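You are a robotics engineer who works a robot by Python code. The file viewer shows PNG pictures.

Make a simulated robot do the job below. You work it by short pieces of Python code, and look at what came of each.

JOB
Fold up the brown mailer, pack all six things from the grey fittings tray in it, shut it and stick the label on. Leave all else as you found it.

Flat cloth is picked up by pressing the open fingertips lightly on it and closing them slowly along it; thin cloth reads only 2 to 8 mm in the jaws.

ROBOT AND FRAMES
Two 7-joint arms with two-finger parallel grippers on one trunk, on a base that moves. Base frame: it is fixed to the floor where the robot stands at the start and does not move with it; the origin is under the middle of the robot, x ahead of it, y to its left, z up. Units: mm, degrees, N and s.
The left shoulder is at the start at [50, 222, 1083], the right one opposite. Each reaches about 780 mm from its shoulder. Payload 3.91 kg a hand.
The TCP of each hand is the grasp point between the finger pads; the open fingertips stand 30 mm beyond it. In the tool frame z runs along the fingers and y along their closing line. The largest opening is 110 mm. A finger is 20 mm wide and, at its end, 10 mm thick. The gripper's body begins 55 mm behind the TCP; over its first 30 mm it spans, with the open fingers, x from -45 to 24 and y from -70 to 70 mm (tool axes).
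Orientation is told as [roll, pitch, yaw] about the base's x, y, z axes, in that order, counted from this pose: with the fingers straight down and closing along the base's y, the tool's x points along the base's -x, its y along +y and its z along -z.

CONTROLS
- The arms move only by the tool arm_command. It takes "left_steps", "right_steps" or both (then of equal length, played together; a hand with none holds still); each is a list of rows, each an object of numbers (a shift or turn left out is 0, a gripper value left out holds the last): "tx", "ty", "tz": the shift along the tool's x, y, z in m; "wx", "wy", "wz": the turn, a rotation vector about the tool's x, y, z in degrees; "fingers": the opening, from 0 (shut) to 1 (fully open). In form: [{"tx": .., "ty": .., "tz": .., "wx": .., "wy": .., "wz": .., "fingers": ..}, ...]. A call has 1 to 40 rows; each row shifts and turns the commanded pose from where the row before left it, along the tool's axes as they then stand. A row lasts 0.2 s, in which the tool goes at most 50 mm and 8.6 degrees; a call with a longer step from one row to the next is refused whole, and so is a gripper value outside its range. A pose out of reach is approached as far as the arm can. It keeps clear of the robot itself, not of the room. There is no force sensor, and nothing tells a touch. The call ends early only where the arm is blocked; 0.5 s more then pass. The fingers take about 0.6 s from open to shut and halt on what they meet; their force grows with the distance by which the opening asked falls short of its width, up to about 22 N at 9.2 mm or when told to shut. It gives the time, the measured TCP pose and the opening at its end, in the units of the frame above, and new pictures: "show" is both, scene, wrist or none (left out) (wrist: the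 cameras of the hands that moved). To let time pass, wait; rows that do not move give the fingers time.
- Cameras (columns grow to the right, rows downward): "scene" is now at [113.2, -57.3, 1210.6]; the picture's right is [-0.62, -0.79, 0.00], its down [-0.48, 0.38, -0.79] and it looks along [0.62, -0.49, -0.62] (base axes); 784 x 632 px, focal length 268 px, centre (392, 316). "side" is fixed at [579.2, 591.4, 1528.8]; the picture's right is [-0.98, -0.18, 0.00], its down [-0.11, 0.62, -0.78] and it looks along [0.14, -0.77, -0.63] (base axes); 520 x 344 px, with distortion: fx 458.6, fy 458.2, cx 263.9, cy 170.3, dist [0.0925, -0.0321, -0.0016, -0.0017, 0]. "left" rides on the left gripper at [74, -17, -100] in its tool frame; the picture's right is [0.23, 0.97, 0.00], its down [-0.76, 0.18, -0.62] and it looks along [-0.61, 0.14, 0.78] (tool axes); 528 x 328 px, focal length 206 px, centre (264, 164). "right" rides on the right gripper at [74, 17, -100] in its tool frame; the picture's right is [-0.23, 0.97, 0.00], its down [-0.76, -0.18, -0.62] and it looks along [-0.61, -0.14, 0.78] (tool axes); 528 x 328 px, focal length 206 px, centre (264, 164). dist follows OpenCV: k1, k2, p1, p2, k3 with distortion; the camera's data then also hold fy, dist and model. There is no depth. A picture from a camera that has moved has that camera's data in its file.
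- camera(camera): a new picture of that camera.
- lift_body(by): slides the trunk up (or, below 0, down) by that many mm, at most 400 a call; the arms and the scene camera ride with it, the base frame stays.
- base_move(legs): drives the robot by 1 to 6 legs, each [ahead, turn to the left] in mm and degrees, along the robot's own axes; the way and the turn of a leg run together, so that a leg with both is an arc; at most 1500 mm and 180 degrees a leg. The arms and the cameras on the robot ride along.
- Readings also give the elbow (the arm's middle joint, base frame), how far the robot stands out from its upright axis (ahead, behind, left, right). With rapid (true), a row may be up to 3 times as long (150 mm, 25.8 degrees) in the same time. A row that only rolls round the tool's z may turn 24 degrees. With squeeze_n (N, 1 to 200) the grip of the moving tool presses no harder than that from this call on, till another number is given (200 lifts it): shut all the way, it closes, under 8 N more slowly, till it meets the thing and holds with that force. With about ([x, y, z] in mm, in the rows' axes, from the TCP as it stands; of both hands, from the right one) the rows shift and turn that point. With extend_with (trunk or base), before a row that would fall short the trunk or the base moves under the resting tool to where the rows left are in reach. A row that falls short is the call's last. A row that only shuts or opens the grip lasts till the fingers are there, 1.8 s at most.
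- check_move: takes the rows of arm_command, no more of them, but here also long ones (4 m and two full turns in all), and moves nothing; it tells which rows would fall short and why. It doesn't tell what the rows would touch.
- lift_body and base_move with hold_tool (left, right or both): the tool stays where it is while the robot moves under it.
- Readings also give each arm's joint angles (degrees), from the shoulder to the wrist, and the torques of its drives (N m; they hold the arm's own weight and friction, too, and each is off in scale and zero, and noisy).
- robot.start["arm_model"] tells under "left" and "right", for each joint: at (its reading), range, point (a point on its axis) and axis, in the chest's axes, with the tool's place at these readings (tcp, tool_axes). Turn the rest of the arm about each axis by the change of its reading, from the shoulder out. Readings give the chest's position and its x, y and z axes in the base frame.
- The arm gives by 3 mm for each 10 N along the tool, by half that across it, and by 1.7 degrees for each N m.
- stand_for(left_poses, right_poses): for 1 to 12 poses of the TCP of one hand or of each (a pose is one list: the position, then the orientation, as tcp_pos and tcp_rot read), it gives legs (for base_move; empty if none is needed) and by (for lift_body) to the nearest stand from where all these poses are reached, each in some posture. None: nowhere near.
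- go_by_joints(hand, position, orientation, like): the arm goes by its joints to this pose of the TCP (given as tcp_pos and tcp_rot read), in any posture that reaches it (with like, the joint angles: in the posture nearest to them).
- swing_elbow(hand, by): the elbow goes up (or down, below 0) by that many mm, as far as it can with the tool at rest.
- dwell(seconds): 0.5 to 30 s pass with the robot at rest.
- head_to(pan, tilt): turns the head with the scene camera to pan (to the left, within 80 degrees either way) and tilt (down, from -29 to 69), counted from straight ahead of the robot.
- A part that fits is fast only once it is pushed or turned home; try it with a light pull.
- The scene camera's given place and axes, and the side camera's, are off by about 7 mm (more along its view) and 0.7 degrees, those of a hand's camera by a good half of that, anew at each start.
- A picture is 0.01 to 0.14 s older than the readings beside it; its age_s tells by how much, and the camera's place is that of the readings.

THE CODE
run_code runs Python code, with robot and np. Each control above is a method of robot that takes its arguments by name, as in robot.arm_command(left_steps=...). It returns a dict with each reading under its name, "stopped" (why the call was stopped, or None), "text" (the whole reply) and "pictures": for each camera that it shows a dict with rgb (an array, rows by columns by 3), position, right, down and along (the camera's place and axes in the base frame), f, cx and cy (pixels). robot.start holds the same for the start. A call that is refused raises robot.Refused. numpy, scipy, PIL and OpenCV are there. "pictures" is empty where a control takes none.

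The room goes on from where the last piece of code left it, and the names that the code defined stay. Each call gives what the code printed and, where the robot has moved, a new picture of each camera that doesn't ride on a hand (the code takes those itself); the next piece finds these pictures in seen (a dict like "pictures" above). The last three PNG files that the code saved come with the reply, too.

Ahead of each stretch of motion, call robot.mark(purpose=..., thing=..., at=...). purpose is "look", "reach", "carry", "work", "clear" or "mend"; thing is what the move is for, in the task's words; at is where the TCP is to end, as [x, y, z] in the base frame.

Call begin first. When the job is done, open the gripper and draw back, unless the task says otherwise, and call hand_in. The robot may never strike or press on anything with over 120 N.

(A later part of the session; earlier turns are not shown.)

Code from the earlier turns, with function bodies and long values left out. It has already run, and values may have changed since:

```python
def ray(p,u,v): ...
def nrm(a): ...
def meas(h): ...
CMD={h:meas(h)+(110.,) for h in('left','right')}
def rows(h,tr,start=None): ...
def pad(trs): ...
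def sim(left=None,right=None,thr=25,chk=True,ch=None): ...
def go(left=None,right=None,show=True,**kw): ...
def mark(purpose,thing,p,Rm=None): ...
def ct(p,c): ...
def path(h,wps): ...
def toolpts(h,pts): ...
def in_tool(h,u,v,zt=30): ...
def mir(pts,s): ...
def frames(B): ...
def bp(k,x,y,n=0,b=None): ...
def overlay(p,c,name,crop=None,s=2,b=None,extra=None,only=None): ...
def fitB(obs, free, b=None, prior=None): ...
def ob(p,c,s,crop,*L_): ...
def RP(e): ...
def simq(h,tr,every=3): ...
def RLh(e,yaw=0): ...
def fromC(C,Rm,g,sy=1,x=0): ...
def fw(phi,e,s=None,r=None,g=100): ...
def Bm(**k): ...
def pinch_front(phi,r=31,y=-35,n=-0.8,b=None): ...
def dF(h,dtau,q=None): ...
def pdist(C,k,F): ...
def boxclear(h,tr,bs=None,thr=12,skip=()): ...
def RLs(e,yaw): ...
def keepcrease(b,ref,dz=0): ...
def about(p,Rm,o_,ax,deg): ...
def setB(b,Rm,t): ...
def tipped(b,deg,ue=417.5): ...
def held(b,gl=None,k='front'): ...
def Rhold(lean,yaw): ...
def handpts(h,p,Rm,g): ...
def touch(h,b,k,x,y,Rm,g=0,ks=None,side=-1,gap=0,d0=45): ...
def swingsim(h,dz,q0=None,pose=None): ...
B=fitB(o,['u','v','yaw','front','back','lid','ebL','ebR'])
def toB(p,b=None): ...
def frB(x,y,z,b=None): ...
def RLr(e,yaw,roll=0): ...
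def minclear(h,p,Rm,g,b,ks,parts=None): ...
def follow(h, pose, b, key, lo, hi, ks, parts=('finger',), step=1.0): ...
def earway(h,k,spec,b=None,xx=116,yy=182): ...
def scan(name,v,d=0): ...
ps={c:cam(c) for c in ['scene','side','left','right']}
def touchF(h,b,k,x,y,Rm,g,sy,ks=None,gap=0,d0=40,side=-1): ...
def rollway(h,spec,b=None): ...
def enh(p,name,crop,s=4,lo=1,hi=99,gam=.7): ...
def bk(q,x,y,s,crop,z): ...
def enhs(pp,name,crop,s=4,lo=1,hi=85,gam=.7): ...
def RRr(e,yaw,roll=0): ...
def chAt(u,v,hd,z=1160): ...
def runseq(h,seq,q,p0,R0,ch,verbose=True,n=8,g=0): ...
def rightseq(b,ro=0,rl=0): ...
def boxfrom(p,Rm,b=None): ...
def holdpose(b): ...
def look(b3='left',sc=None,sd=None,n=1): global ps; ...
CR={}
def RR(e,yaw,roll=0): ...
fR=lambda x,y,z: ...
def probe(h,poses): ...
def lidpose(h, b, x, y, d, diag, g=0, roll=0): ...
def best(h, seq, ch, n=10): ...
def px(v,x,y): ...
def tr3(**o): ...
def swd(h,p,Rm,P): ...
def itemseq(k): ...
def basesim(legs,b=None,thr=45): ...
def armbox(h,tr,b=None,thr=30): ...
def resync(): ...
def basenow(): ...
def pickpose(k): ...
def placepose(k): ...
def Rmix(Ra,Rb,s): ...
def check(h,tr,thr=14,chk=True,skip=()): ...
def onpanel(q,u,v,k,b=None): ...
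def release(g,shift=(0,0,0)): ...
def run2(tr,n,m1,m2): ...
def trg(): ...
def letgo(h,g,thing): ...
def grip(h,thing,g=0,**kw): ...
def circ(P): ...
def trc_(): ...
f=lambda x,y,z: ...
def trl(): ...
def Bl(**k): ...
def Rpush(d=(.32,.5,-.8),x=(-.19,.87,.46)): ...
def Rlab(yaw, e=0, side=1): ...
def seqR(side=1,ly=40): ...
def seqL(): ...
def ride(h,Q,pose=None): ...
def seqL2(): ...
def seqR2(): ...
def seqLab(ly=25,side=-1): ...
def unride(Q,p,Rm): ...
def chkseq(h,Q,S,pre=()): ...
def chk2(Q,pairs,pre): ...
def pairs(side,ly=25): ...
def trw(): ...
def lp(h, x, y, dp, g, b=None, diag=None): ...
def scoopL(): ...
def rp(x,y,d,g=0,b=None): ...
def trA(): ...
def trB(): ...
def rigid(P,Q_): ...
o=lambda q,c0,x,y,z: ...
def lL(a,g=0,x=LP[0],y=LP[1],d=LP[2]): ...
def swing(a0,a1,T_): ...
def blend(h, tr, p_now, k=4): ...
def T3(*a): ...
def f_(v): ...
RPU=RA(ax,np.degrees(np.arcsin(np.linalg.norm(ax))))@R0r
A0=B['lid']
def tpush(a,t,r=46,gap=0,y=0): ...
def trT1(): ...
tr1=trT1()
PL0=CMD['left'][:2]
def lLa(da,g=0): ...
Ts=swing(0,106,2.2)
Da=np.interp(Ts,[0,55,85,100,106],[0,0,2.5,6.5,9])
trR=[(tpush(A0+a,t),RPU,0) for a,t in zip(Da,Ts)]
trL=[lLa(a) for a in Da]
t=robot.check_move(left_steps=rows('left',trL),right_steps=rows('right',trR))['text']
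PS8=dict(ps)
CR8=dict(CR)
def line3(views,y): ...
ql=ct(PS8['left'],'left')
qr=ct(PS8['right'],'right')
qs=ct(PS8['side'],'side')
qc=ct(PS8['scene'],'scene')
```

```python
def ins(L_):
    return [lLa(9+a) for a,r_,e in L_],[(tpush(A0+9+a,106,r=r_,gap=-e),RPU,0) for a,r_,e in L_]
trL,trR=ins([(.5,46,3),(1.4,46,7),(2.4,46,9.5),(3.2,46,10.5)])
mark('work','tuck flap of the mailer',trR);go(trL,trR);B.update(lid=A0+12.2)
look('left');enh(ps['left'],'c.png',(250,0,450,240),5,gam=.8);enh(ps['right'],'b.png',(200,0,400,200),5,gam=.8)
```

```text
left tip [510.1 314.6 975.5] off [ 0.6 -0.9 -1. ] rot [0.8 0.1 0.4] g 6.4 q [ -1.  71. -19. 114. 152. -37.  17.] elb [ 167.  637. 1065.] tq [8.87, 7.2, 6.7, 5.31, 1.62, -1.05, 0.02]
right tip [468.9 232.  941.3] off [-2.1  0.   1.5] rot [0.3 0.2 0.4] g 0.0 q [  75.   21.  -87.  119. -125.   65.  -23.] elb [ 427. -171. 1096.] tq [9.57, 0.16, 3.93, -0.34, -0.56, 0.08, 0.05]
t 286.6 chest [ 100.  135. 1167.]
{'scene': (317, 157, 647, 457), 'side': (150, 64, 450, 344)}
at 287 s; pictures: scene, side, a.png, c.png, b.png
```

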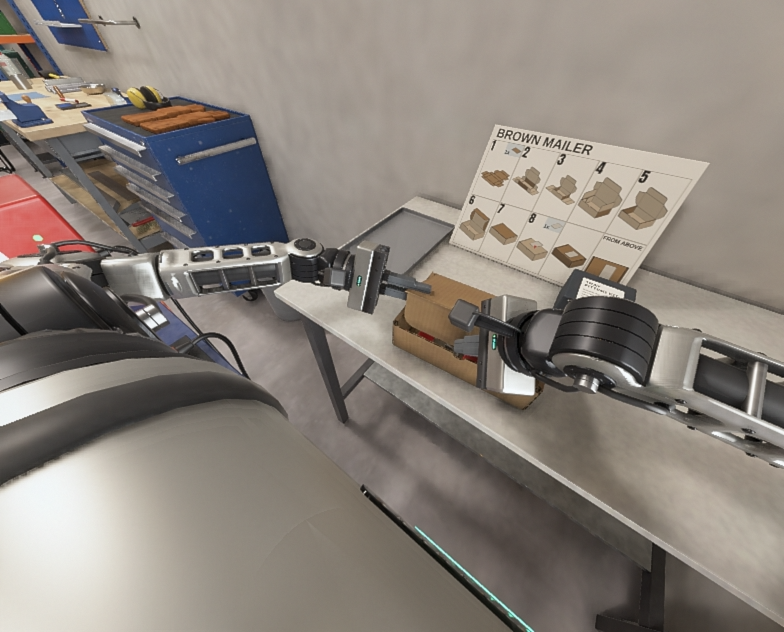

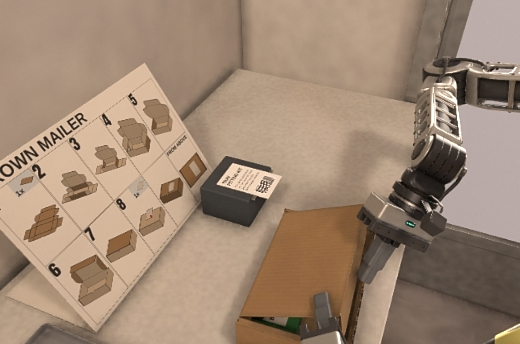

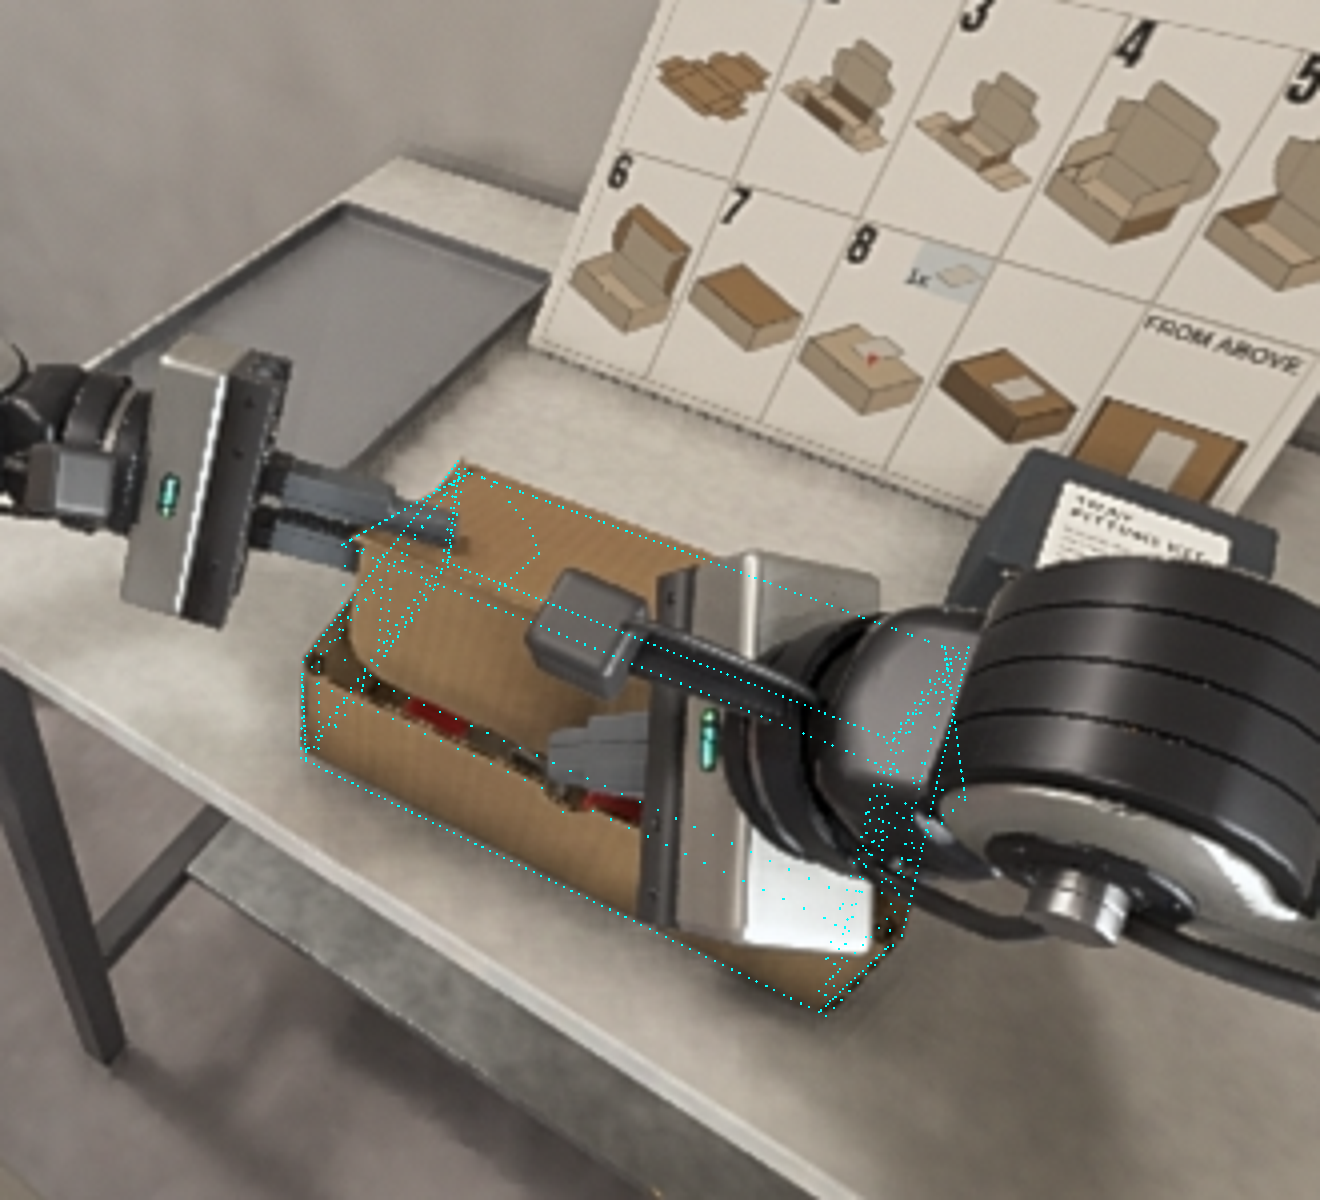

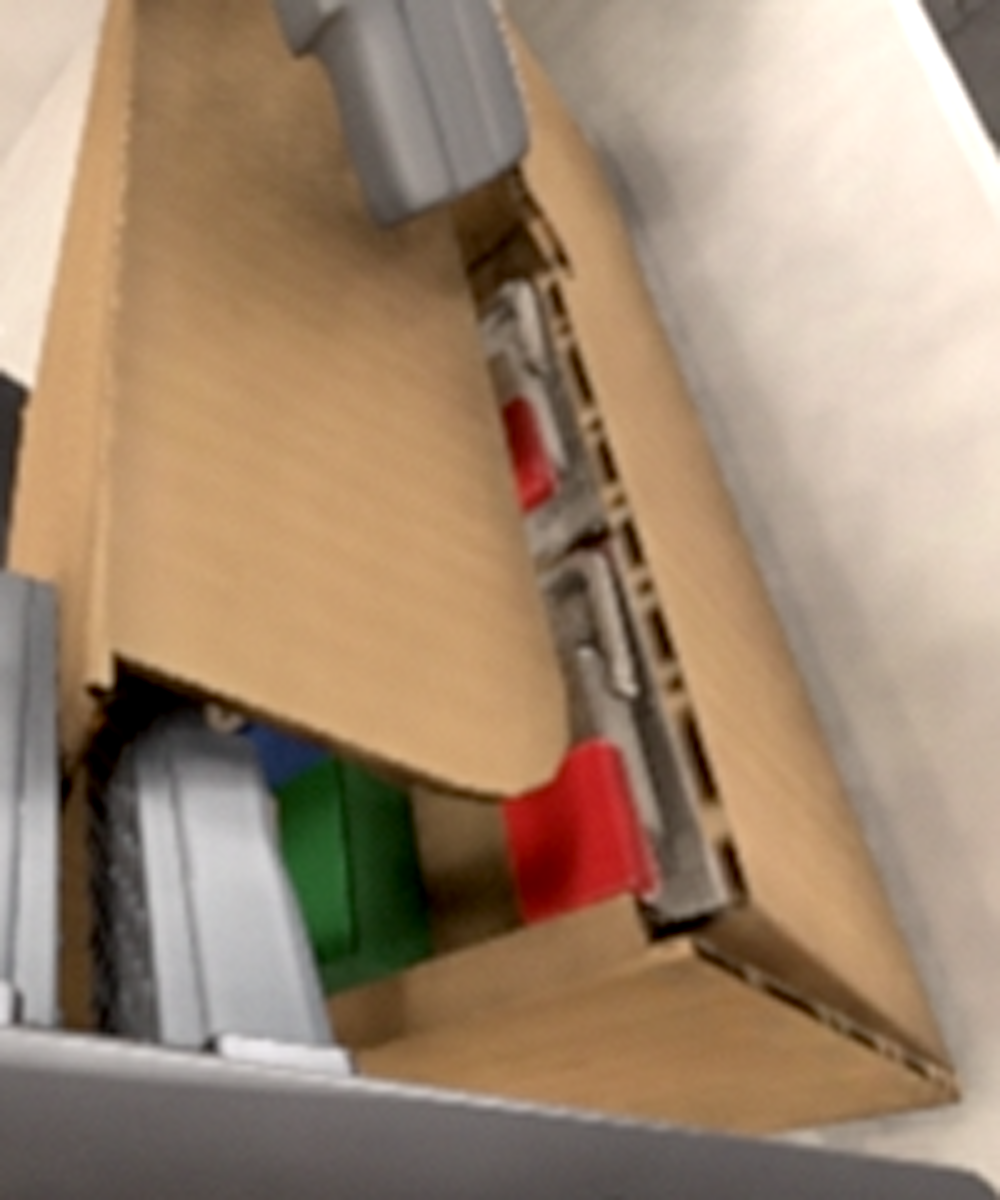

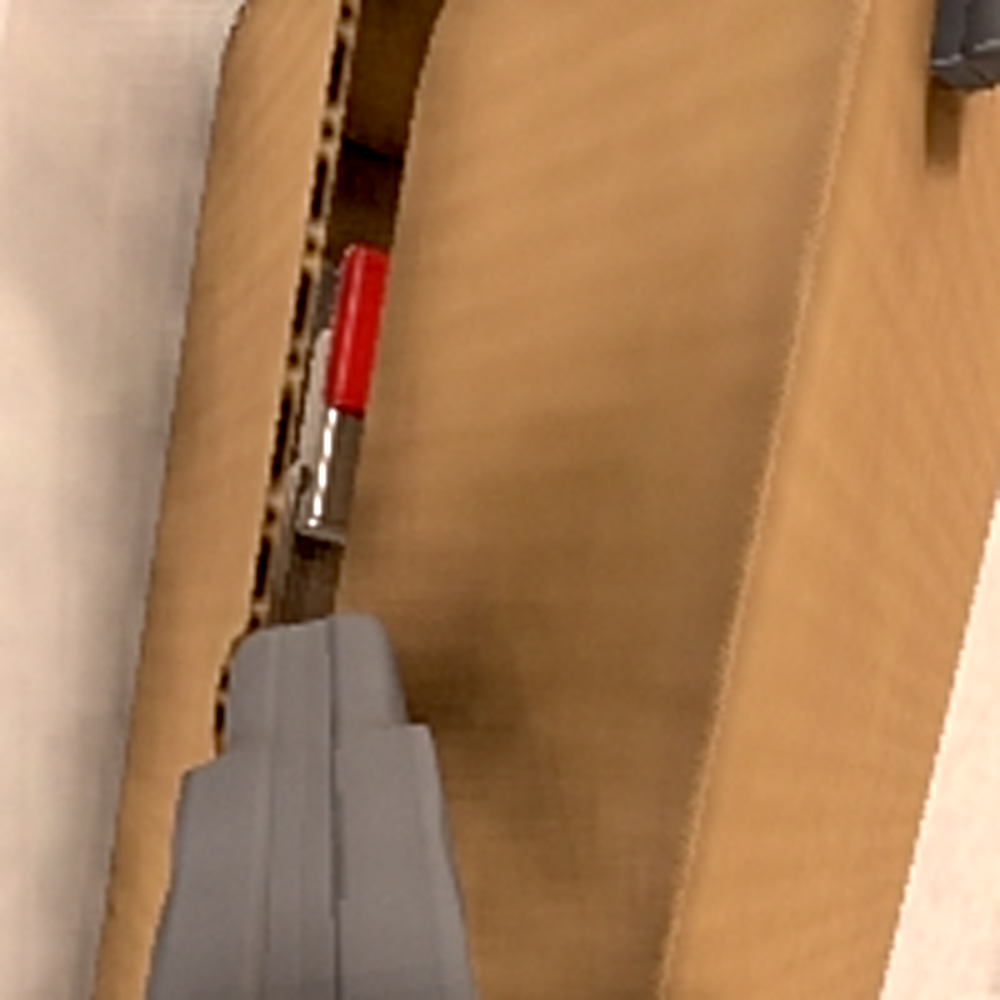

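```python
B.update(u=B['u']+2.5,v=B['v']+.2)
Bsave=dict(B);B.update(u=B['u']-2.5,v=B['v']-.2)
SEQ=[(4.4,45,10),(6,42,9.5),(7.7,38,8.5),(9.4,33,6),(10.9,27,0),(12.1,18,-8),(12.9,5,-14),(13.3,-10,-15)]
trL,trR=ins(SEQ);AE=A0+9+13.3
def ltop(a,s=128,y=0,gap=0,Rm=None,h='right'):
    Rm=RPU if Rm is None else Rm
    b=Bl(lid=a);Rk,tk=frames(b)['lid'];n=-Rk[:,2];C,Rr,Nn=handpts(h,np.zeros(3),Rm,0);m=np.array(Nn)=='finger';C=C[m];Rr=Rr[m];hgt=C@n-Rr;w=np.exp(-(hgt-hgt.min())/1.5);c=(w[:,None]*C).sum(0)/w.sum()
    return tk+Rk@np.array([155.5+s,y,-3.])+n*(gap-hgt.min())-(c-n*(c@n))
CM=dict(CMD);CMD['right']=trR[-1]
trR=trR+path('right',[(.2,frB(-88,3,138),RPU,0),(.3,ltop(AE,140,gap=14),RPU,0),(.3,ltop(AE,134,gap=-1),RPU,0)]);CMD.update(CM)
trL=pad({'a':trL,'b':trR})['a']
for i,(l,r_) in enumerate(zip(trL,trR)):
    a=A0+9+(SEQ[i][0] if i<len(SEQ) else 13.3);b={**Bsave,'lid':a,'tuck':103 if i<4 else 92}
    print(round(a+B['back']-90,1),toB(r_[0]).round(0),'R',minclear('right',*r_,b,['front']),minclear('right',*r_,b,['lid']),'L',minclear('left',l[0],l[1],6.5,b,['outL','topL','inL','front']),minclear('left',l[0],l[1],18,b,['outL','topL','inL','front'],['finger']))
sim(trL,trR)
```

```text
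66.9 [-77.   5.  85.] R (10.4, 'front', np.str_('finger')) (12.4, 'lid', np.str_('finger')) L (30.4, 'topL', np.str_('finger')) (25.0, 'topL', np.str_('finger'))
68.5 [-78.   5.  83.] R (9.1, 'front', np.str_('finger')) (11.0, 'lid', np.str_('finger')) L (27.0, 'topL', np.str_('finger')) (21.6, 'topL', np.str_('finger'))
70.2 [-79.   5.  83.] R (8.3, 'front', np.str_('finger')) (9.6, 'lid', np.str_('finger')) L (23.3, 'topL', np.str_('finger')) (17.9, 'topL', np.str_('finger'))
71.9 [-82.   6.  83.] R (8.0, 'front', np.str_('finger')) (8.3, 'lid', np.str_('finger')) L (19.7, 'topL', np.str_('finger')) (14.2, 'topL', np.str_('finger'))
73.4 [-88.   6.  84.] R (9.8, 'front', np.str_('finger')) (12.1, 'lid', np.str_('finger')) L (16.4, 'topL', np.str_('finger')) (10.9, 'topL', np.str_('finger'))
74.6 [-96.   6.  90.] R (17.5, 'front', np.str_('finger')) (16.4, 'lid', np.str_('finger')) L (13.8, 'topL', np.str_('finger')) (8.2, 'topL', np.str_('finger'))
75.4 [-103.    6.  100.] R (29.0, 'front', np.str_('finger')) (20.0, 'lid', np.str_('finger')) L (12.1, 'topL', np.str_('finger')) (6.5, 'topL', np.str_('finger'))
75.8 [-105.    6.  113.] R (41.3, 'front', np.str_('finger')) (20.0, 'lid', np.str_('finger')) L (11.2, 'topL', np.str_('finger')) (5.6, 'topL', np.str_('finger'))
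75.8 [-88.   3. 138.] R (60.7, 'front', np.str_('finger')) (23.4, 'lid', np.str_('finger')) L (11.2, 'topL', np.str_('finger')) (5.6, 'topL', np.str_('finger'))
75.8 [-57.   5. 133.] R (60.9, 'front', np.str_('finger')) (15.4, 'lid', np.str_('finger')) L (11.2, 'topL', np.str_('finger')) (5.6, 'topL', np.str_('finger'))
75.8 [-48.   6. 123.] R (56.3, 'front', np.str_('finger')) (8.2, 'lid', np.str_('finger')) L (11.2, 'topL', np.str_('finger')) (5.6, 'topL', np.str_('finger'))
75.8 [-47.   6. 113.] R (48.2, 'front', np.str_('finger')) (-1.6, 'lid', np.str_('finger')) L (11.2, 'topL', np.str_('finger')) (5.6, 'topL', np.str_('finger'))
n 12 near {} hands (np.float64(69.2), 'finger', 'finger', 11)
left q [ -8.  64. -14. 112. 152. -40.   3.] elbow [ 151.  624. 1032.] max step 4 1.7
right q [  78.   20.  -84.  113. -118.   65.  -28.] elbow [ 431. -168. 1112.] max step 31 0.0
every row is in reach
at 287 s; pictures: scene, side
```

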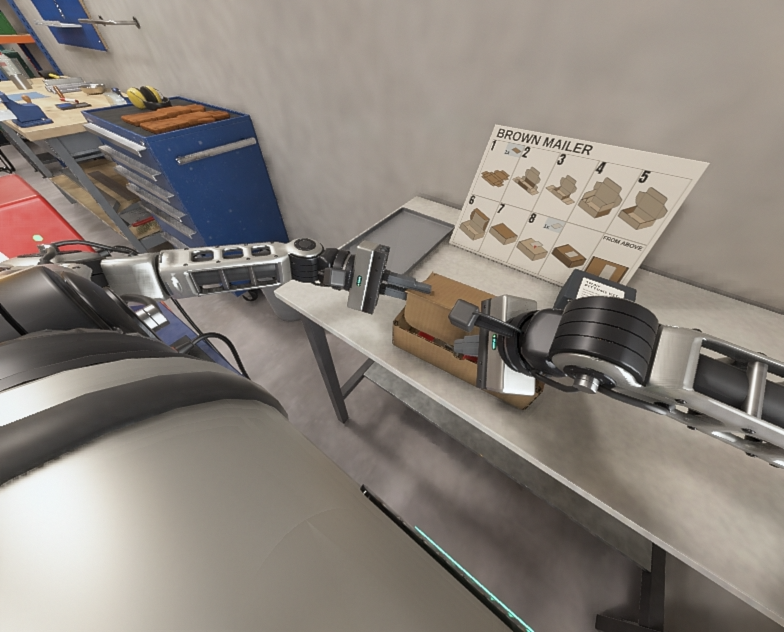

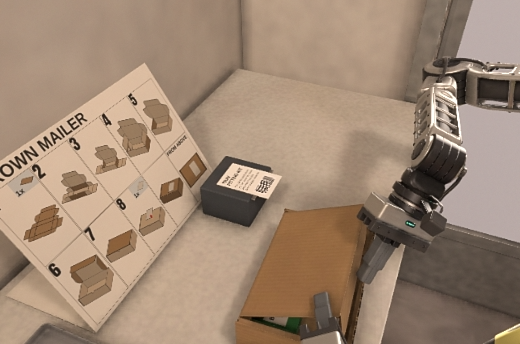

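```python
SEQ=[(4.4,45,10),(6,42,9.5),(7.7,38,8.5),(9.4,33,6),(10.9,26,1),(12.1,15,-5),(12.9,1,-9),(13.3,-14,-8)]
trL,trR=ins(SEQ);CM=dict(CMD);CMD['right']=trR[-1]
trR=trR+path('right',[(.2,frB(-80,5,133),RPU,0),(.25,ltop(AE,140,gap=12),RPU,0),(.35,ltop(AE,134,gap=-1),RPU,0)]);CMD.update(CM)
print([minclear('right',*r_,{**Bsave,'lid':AE,'tuck':92},['lid','tuck'])[0] for r_ in trR[6:]])
mark('work','lid of the mailer',trR);go(trL,trR);B.update(lid=AE,tuck=94)
look('left')
```

```text
[10.0, 13.7, 15.0, 12.3, 5.2, -1.6]
left tip [501.8 315.3 955.7] off [-0.6  0.5 -1.2] rot [0.8 0.6 0.2] g 6.4 q [-11.  58.  -7. 113. 140. -43.  13.] elb [ 138.  612. 1007.] tq [7.89, 6.45, 4.87, 6.39, 1.54, -0.44, 0.14]
right tip [498.7 235.4 968.3] off [-1.9 -0.3  2.7] rot [0.3 0.2 0.5] g 0.0 q [  78.   20.  -83.  114. -118.   65.  -29.] elb [ 429. -168. 1109.] tq [9.18, 0.71, 3.27, -0.75, -0.48, 0.05, -0.02]
t 289.5 chest [ 100.  135. 1166.]
{'scene': (317, 156, 647, 456), 'side': (150, 64, 450, 344)}
at 289 s; pictures: scene, side, a.png, b.png, c.png
```

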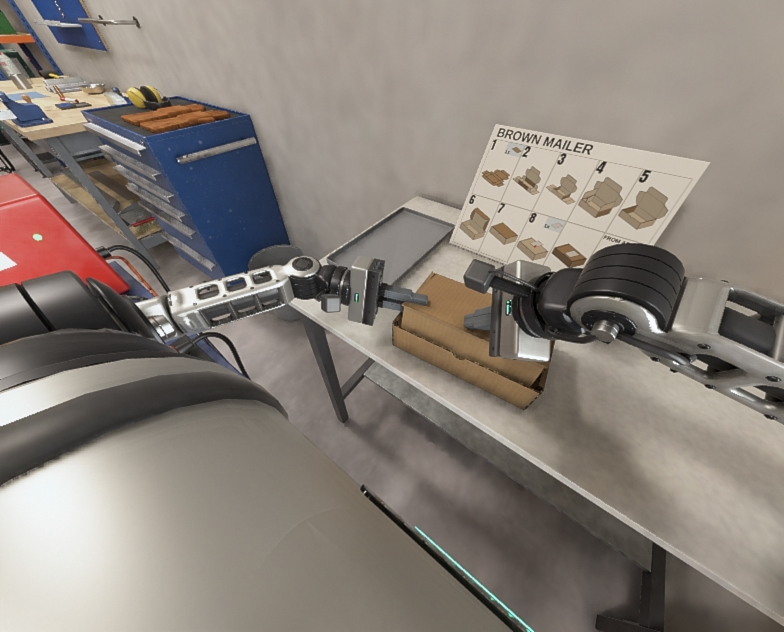

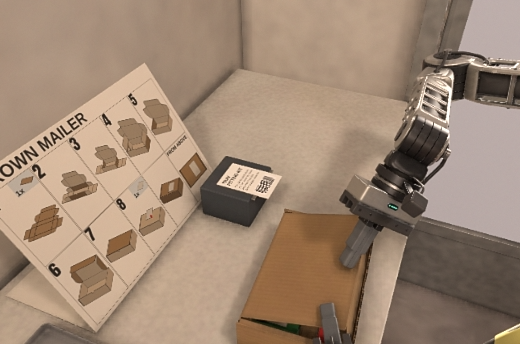

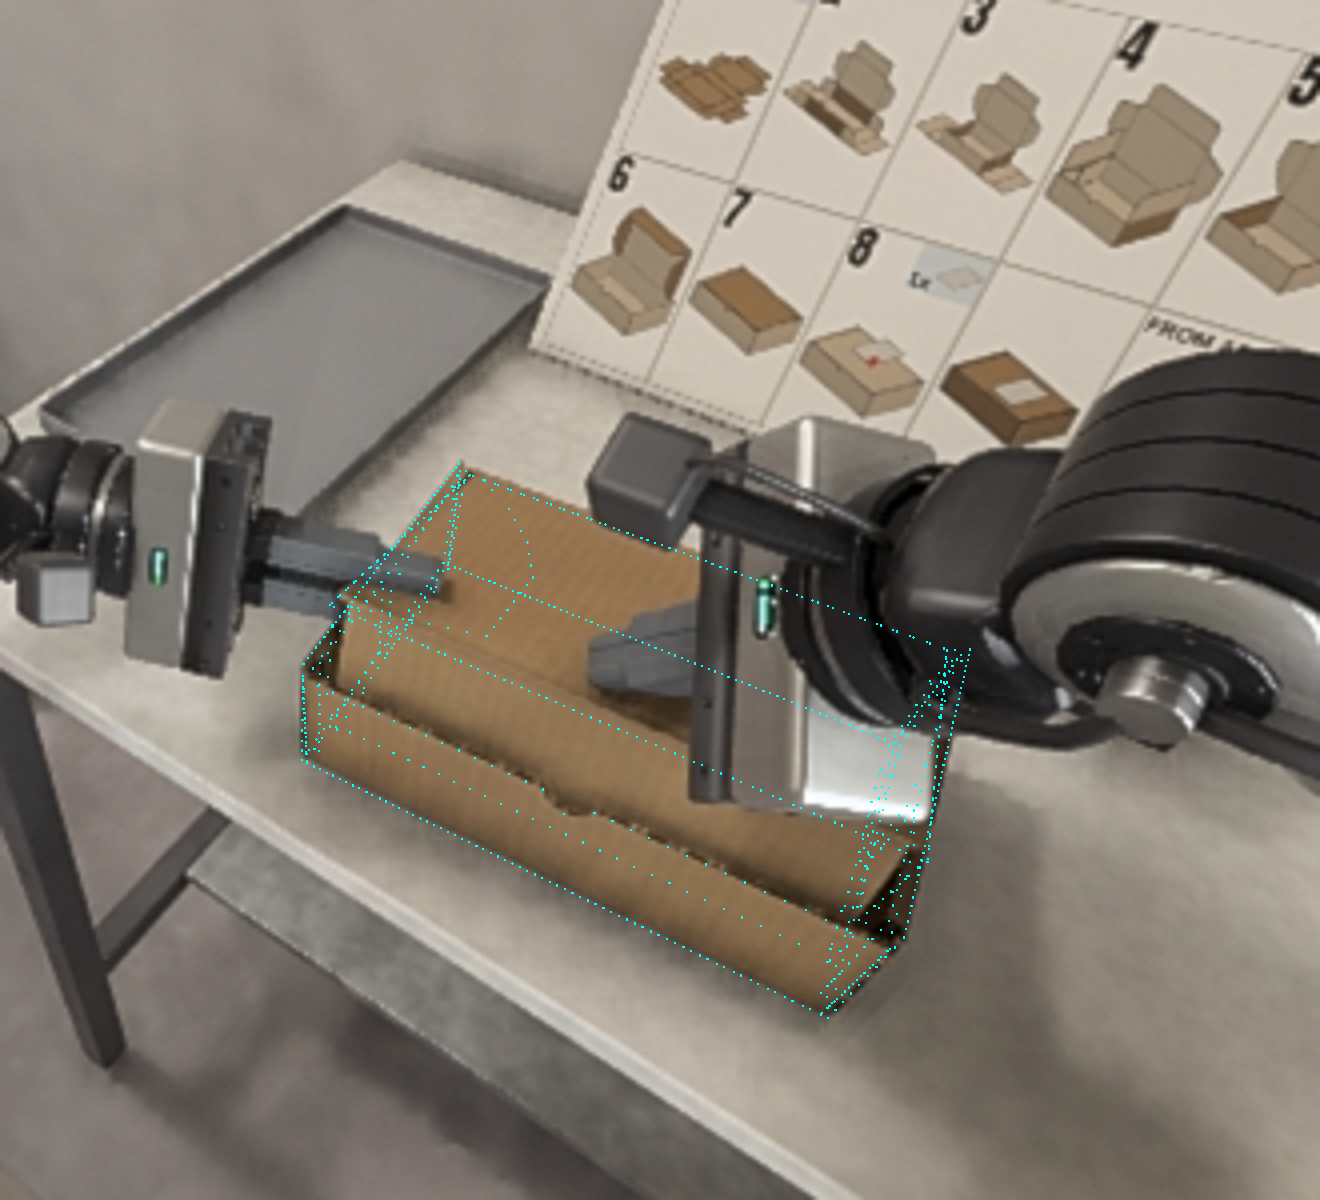

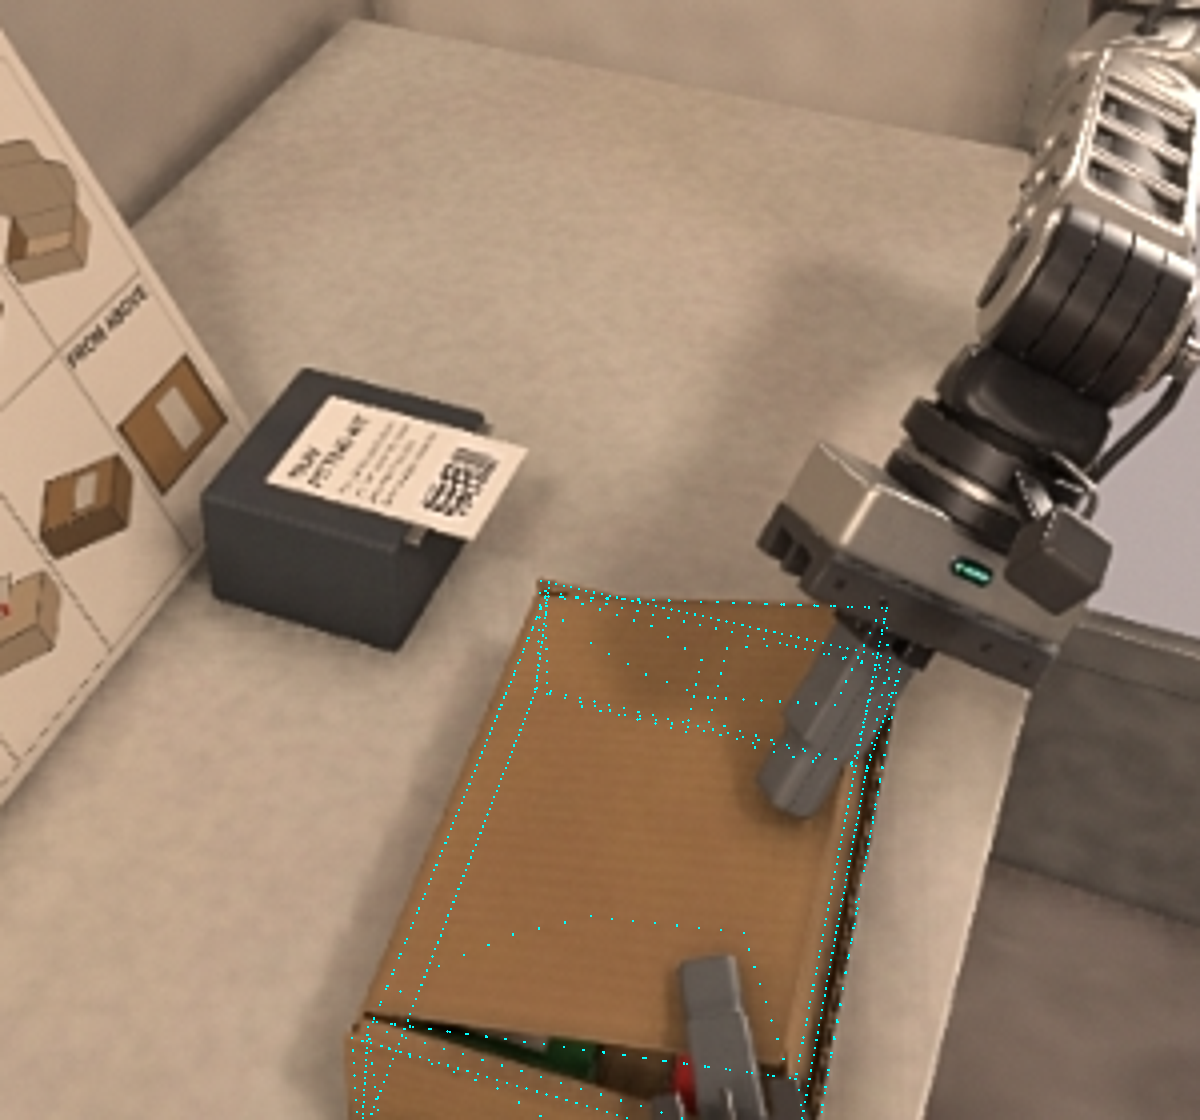

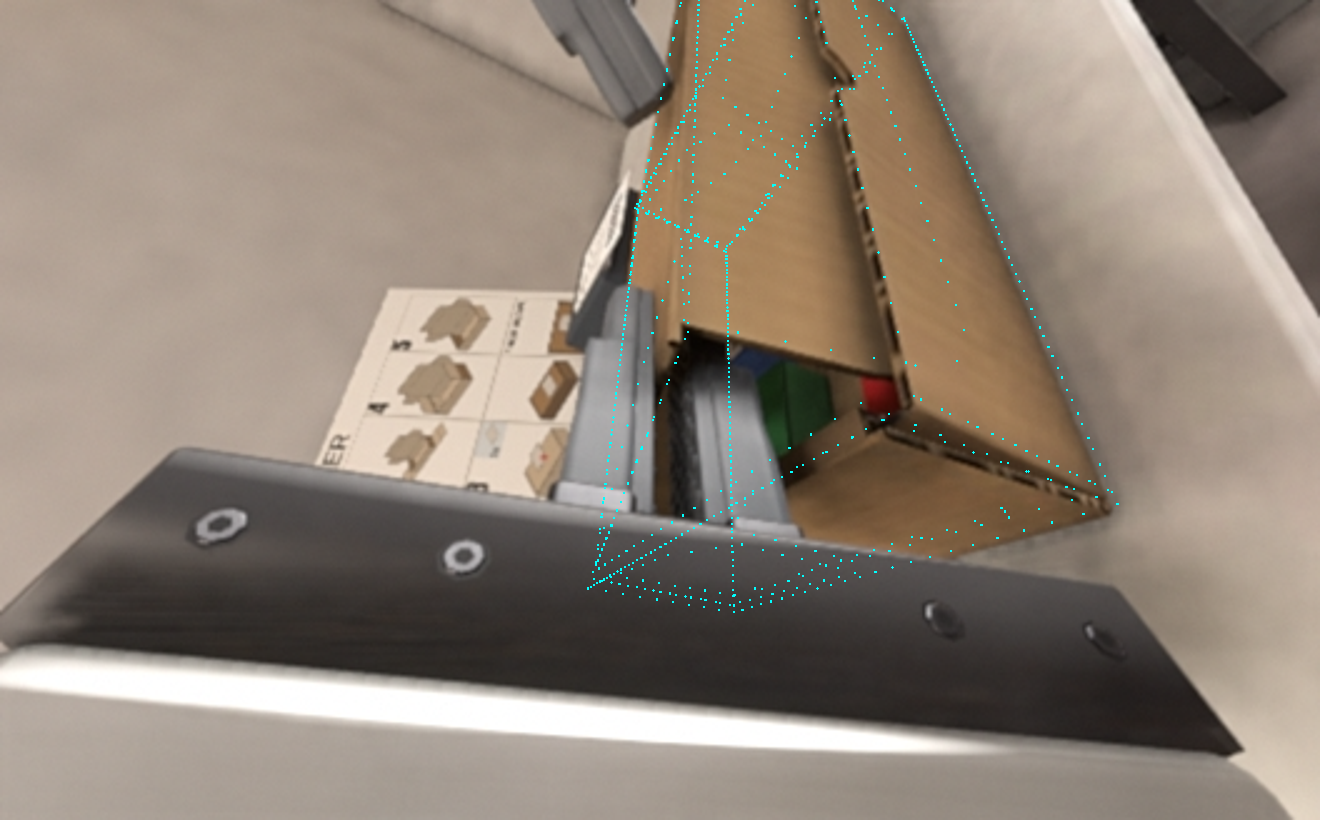

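```python
p0,R0_,_=CMD['left'];CM=dict(CMD);CMD['left']=(p0,R0_,17)
def trw():return path('left',[(.55,p0-42*R0_[:,2]+[0,0,1],R0_,17),(.55,p0-80*R0_[:,2]+[0,0,8],R0_,17)])
tr=trw();print([minclear('left',*a,B,['outL','topL','inL','front'])[0] for a in tr]);sim(tr,None);CMD.update(CM)
letgo('left',17,'lid of the mailer');tr=trw();mark('clear','lid of the mailer',tr);go(tr);B['dL']=95
look('left')
```

```text
[6.8, 10.6, 12.7, 21.6, 33.5, 40.4]
n 6 near {} hands (np.float64(77.7), 'finger', 'finger', 0)
left q [-30.  60.  16. 110. 149. -56.   7.] elbow [  95.  618. 1032.] max step 16 0.0
every row is in reach
left tip [469.7 388.  972.5] off [0.1 0.6 1.1] rot [0.  0.  0.3] g 16.4 q [-28.  55.  18. 110. 142. -59.  12.] elb [  92.  605. 1007.] tq [4.23, 7.33, 4.7, 4.0, 0.95, -0.06, 0.03]
right tip [499.3 236.5 966.7] off [-1.4  0.7  1.1] rot [0.2 0.2 0.3] g 0.0 q [  78.   20.  -83.  113. -118.   65.  -29.] elb [ 429. -168. 1109.] tq [10.25, -0.49, 4.36, 0.37, -0.28, -0.19, 0.0]
t 291.7 chest [ 100.  135. 1166.]
{'scene': (317, 156, 647, 456), 'side': (150, 64, 450, 344)}
at 292 s; pictures: scene, side, a.png, b.png, c.png
```

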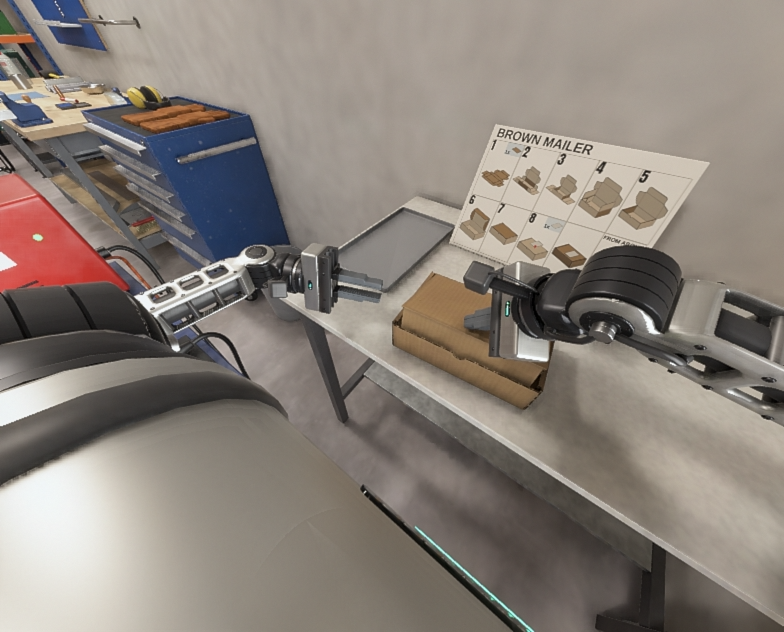

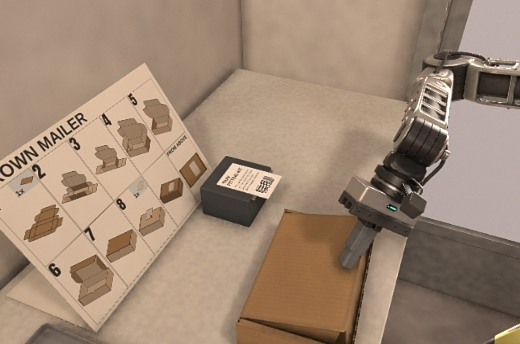

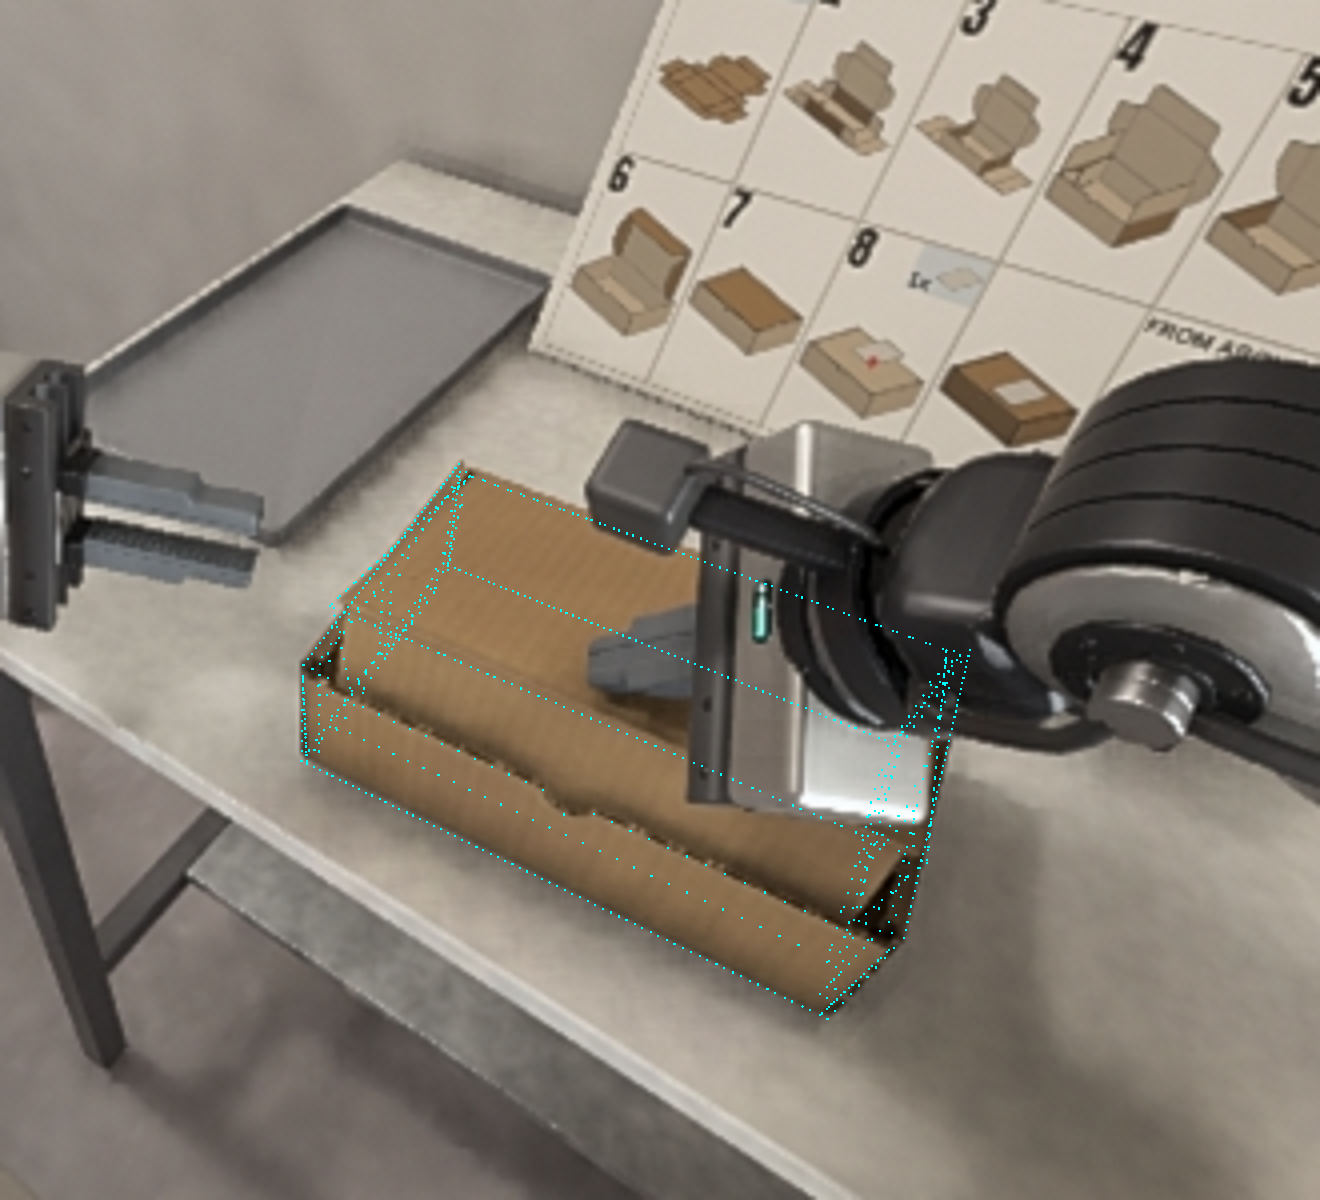

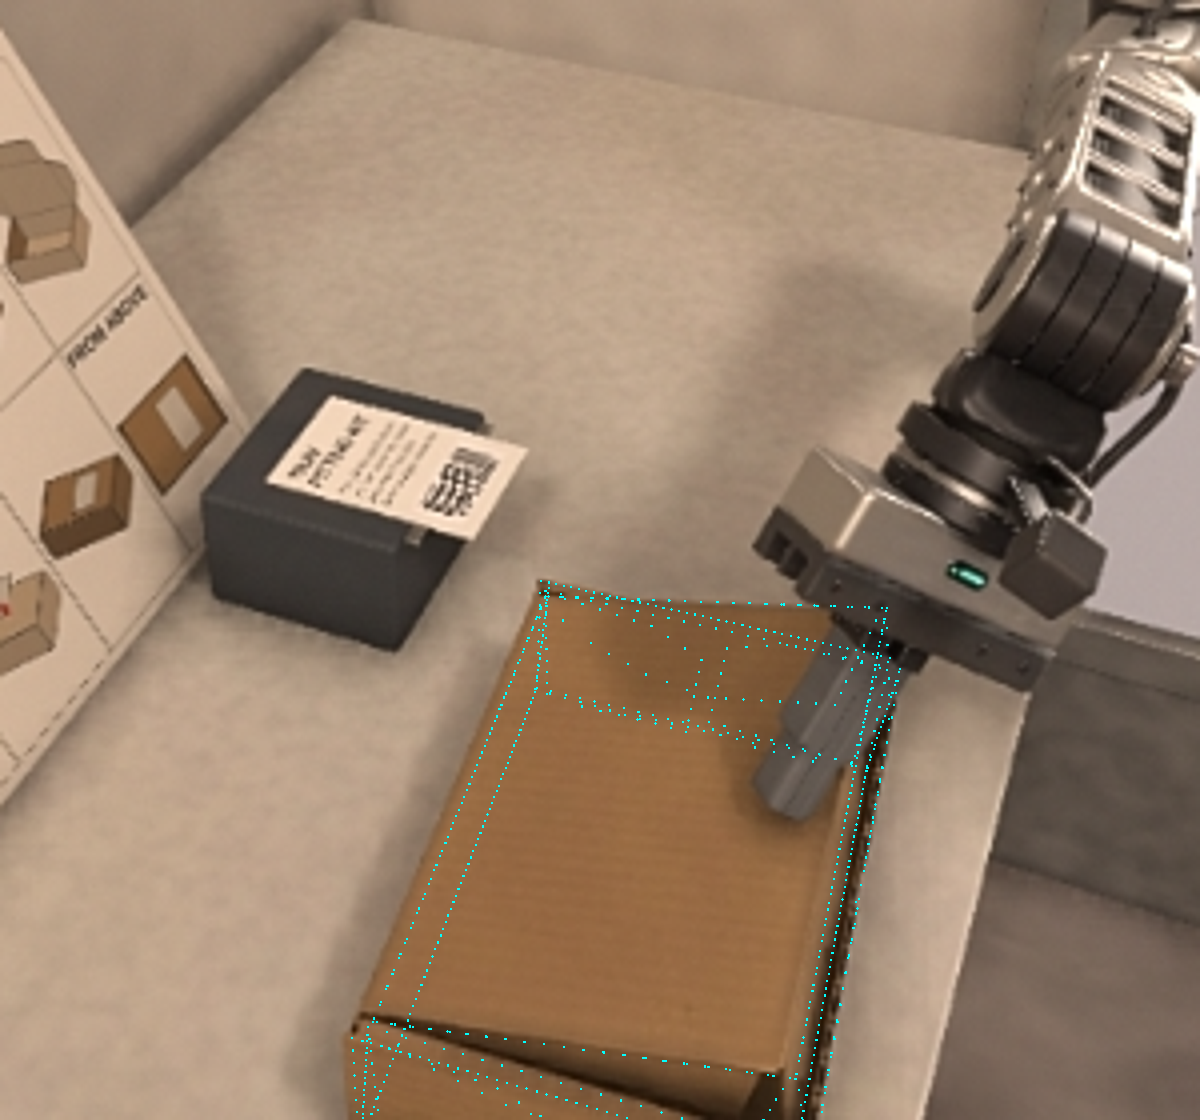

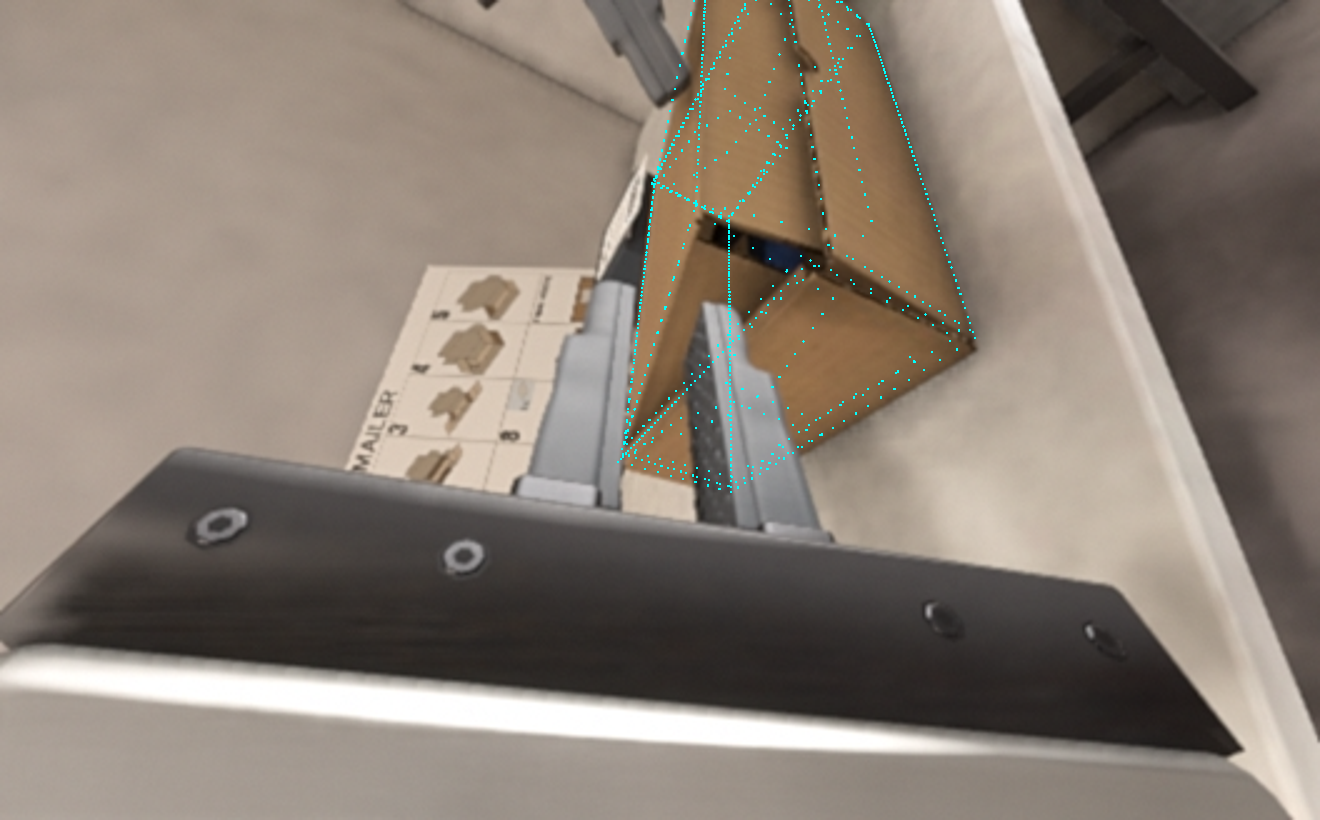

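```python
A1=91-(B['back']-90);Aa=swing(AE,A1,1.4)
tr=[(ltop(a,134,gap=-1-1.5*(a-AE)/(A1-AE)),RPU,0) for a in Aa]
print([toB(a[0]).round(1) for a in tr],minclear('right',*tr[-1],Bl(lid=A1),['lid','front','outR','topR'],['body','cam','flange']))
mark('work','lid of the mailer',tr);go(None,tr);B.update(lid=A1,tuck=90)
look('left')
```

```text
[array([-47.5,   6.1, 110. ]), array([-48.9,   6.3, 105.1]), array([-50.6,   6.5,  98.5]), array([-52. ,   6.7,  91.2]), array([-53. ,   6.9,  84.4]), array([-53.4,   7. ,  79.2]), array([-53.6,   7.1,  76.6])] (35.2, 'front', np.str_('body'))
left tip [469.7 388.3 970.7] off [ 0.1  0.9 -0.7] rot [-0.  -0.   0.2] g 16.4 q [-28.  55.  18. 110. 142. -59.  12.] elb [  92.  605. 1007.] tq [4.66, 7.54, 4.58, 3.54, 0.89, -0.06, 0.05]
right tip [493.4 235.  929. ] off [-0.2 -1.2 -0.5] rot [ 0.1 -0.   0.1] g 0.0 q [  74.   20.  -86.  114. -124.   63.  -27.] elb [ 425. -168. 1089.] tq [9.44, -1.36, 4.25, 2.26, 0.23, -0.47, 0.08]
t 293.4 chest [ 100.  135. 1166.]
{'scene': (317, 156, 647, 456), 'side': (150, 64, 450, 344)}
at 293 s; pictures: scene, side, a.png, b.png, c.png
```

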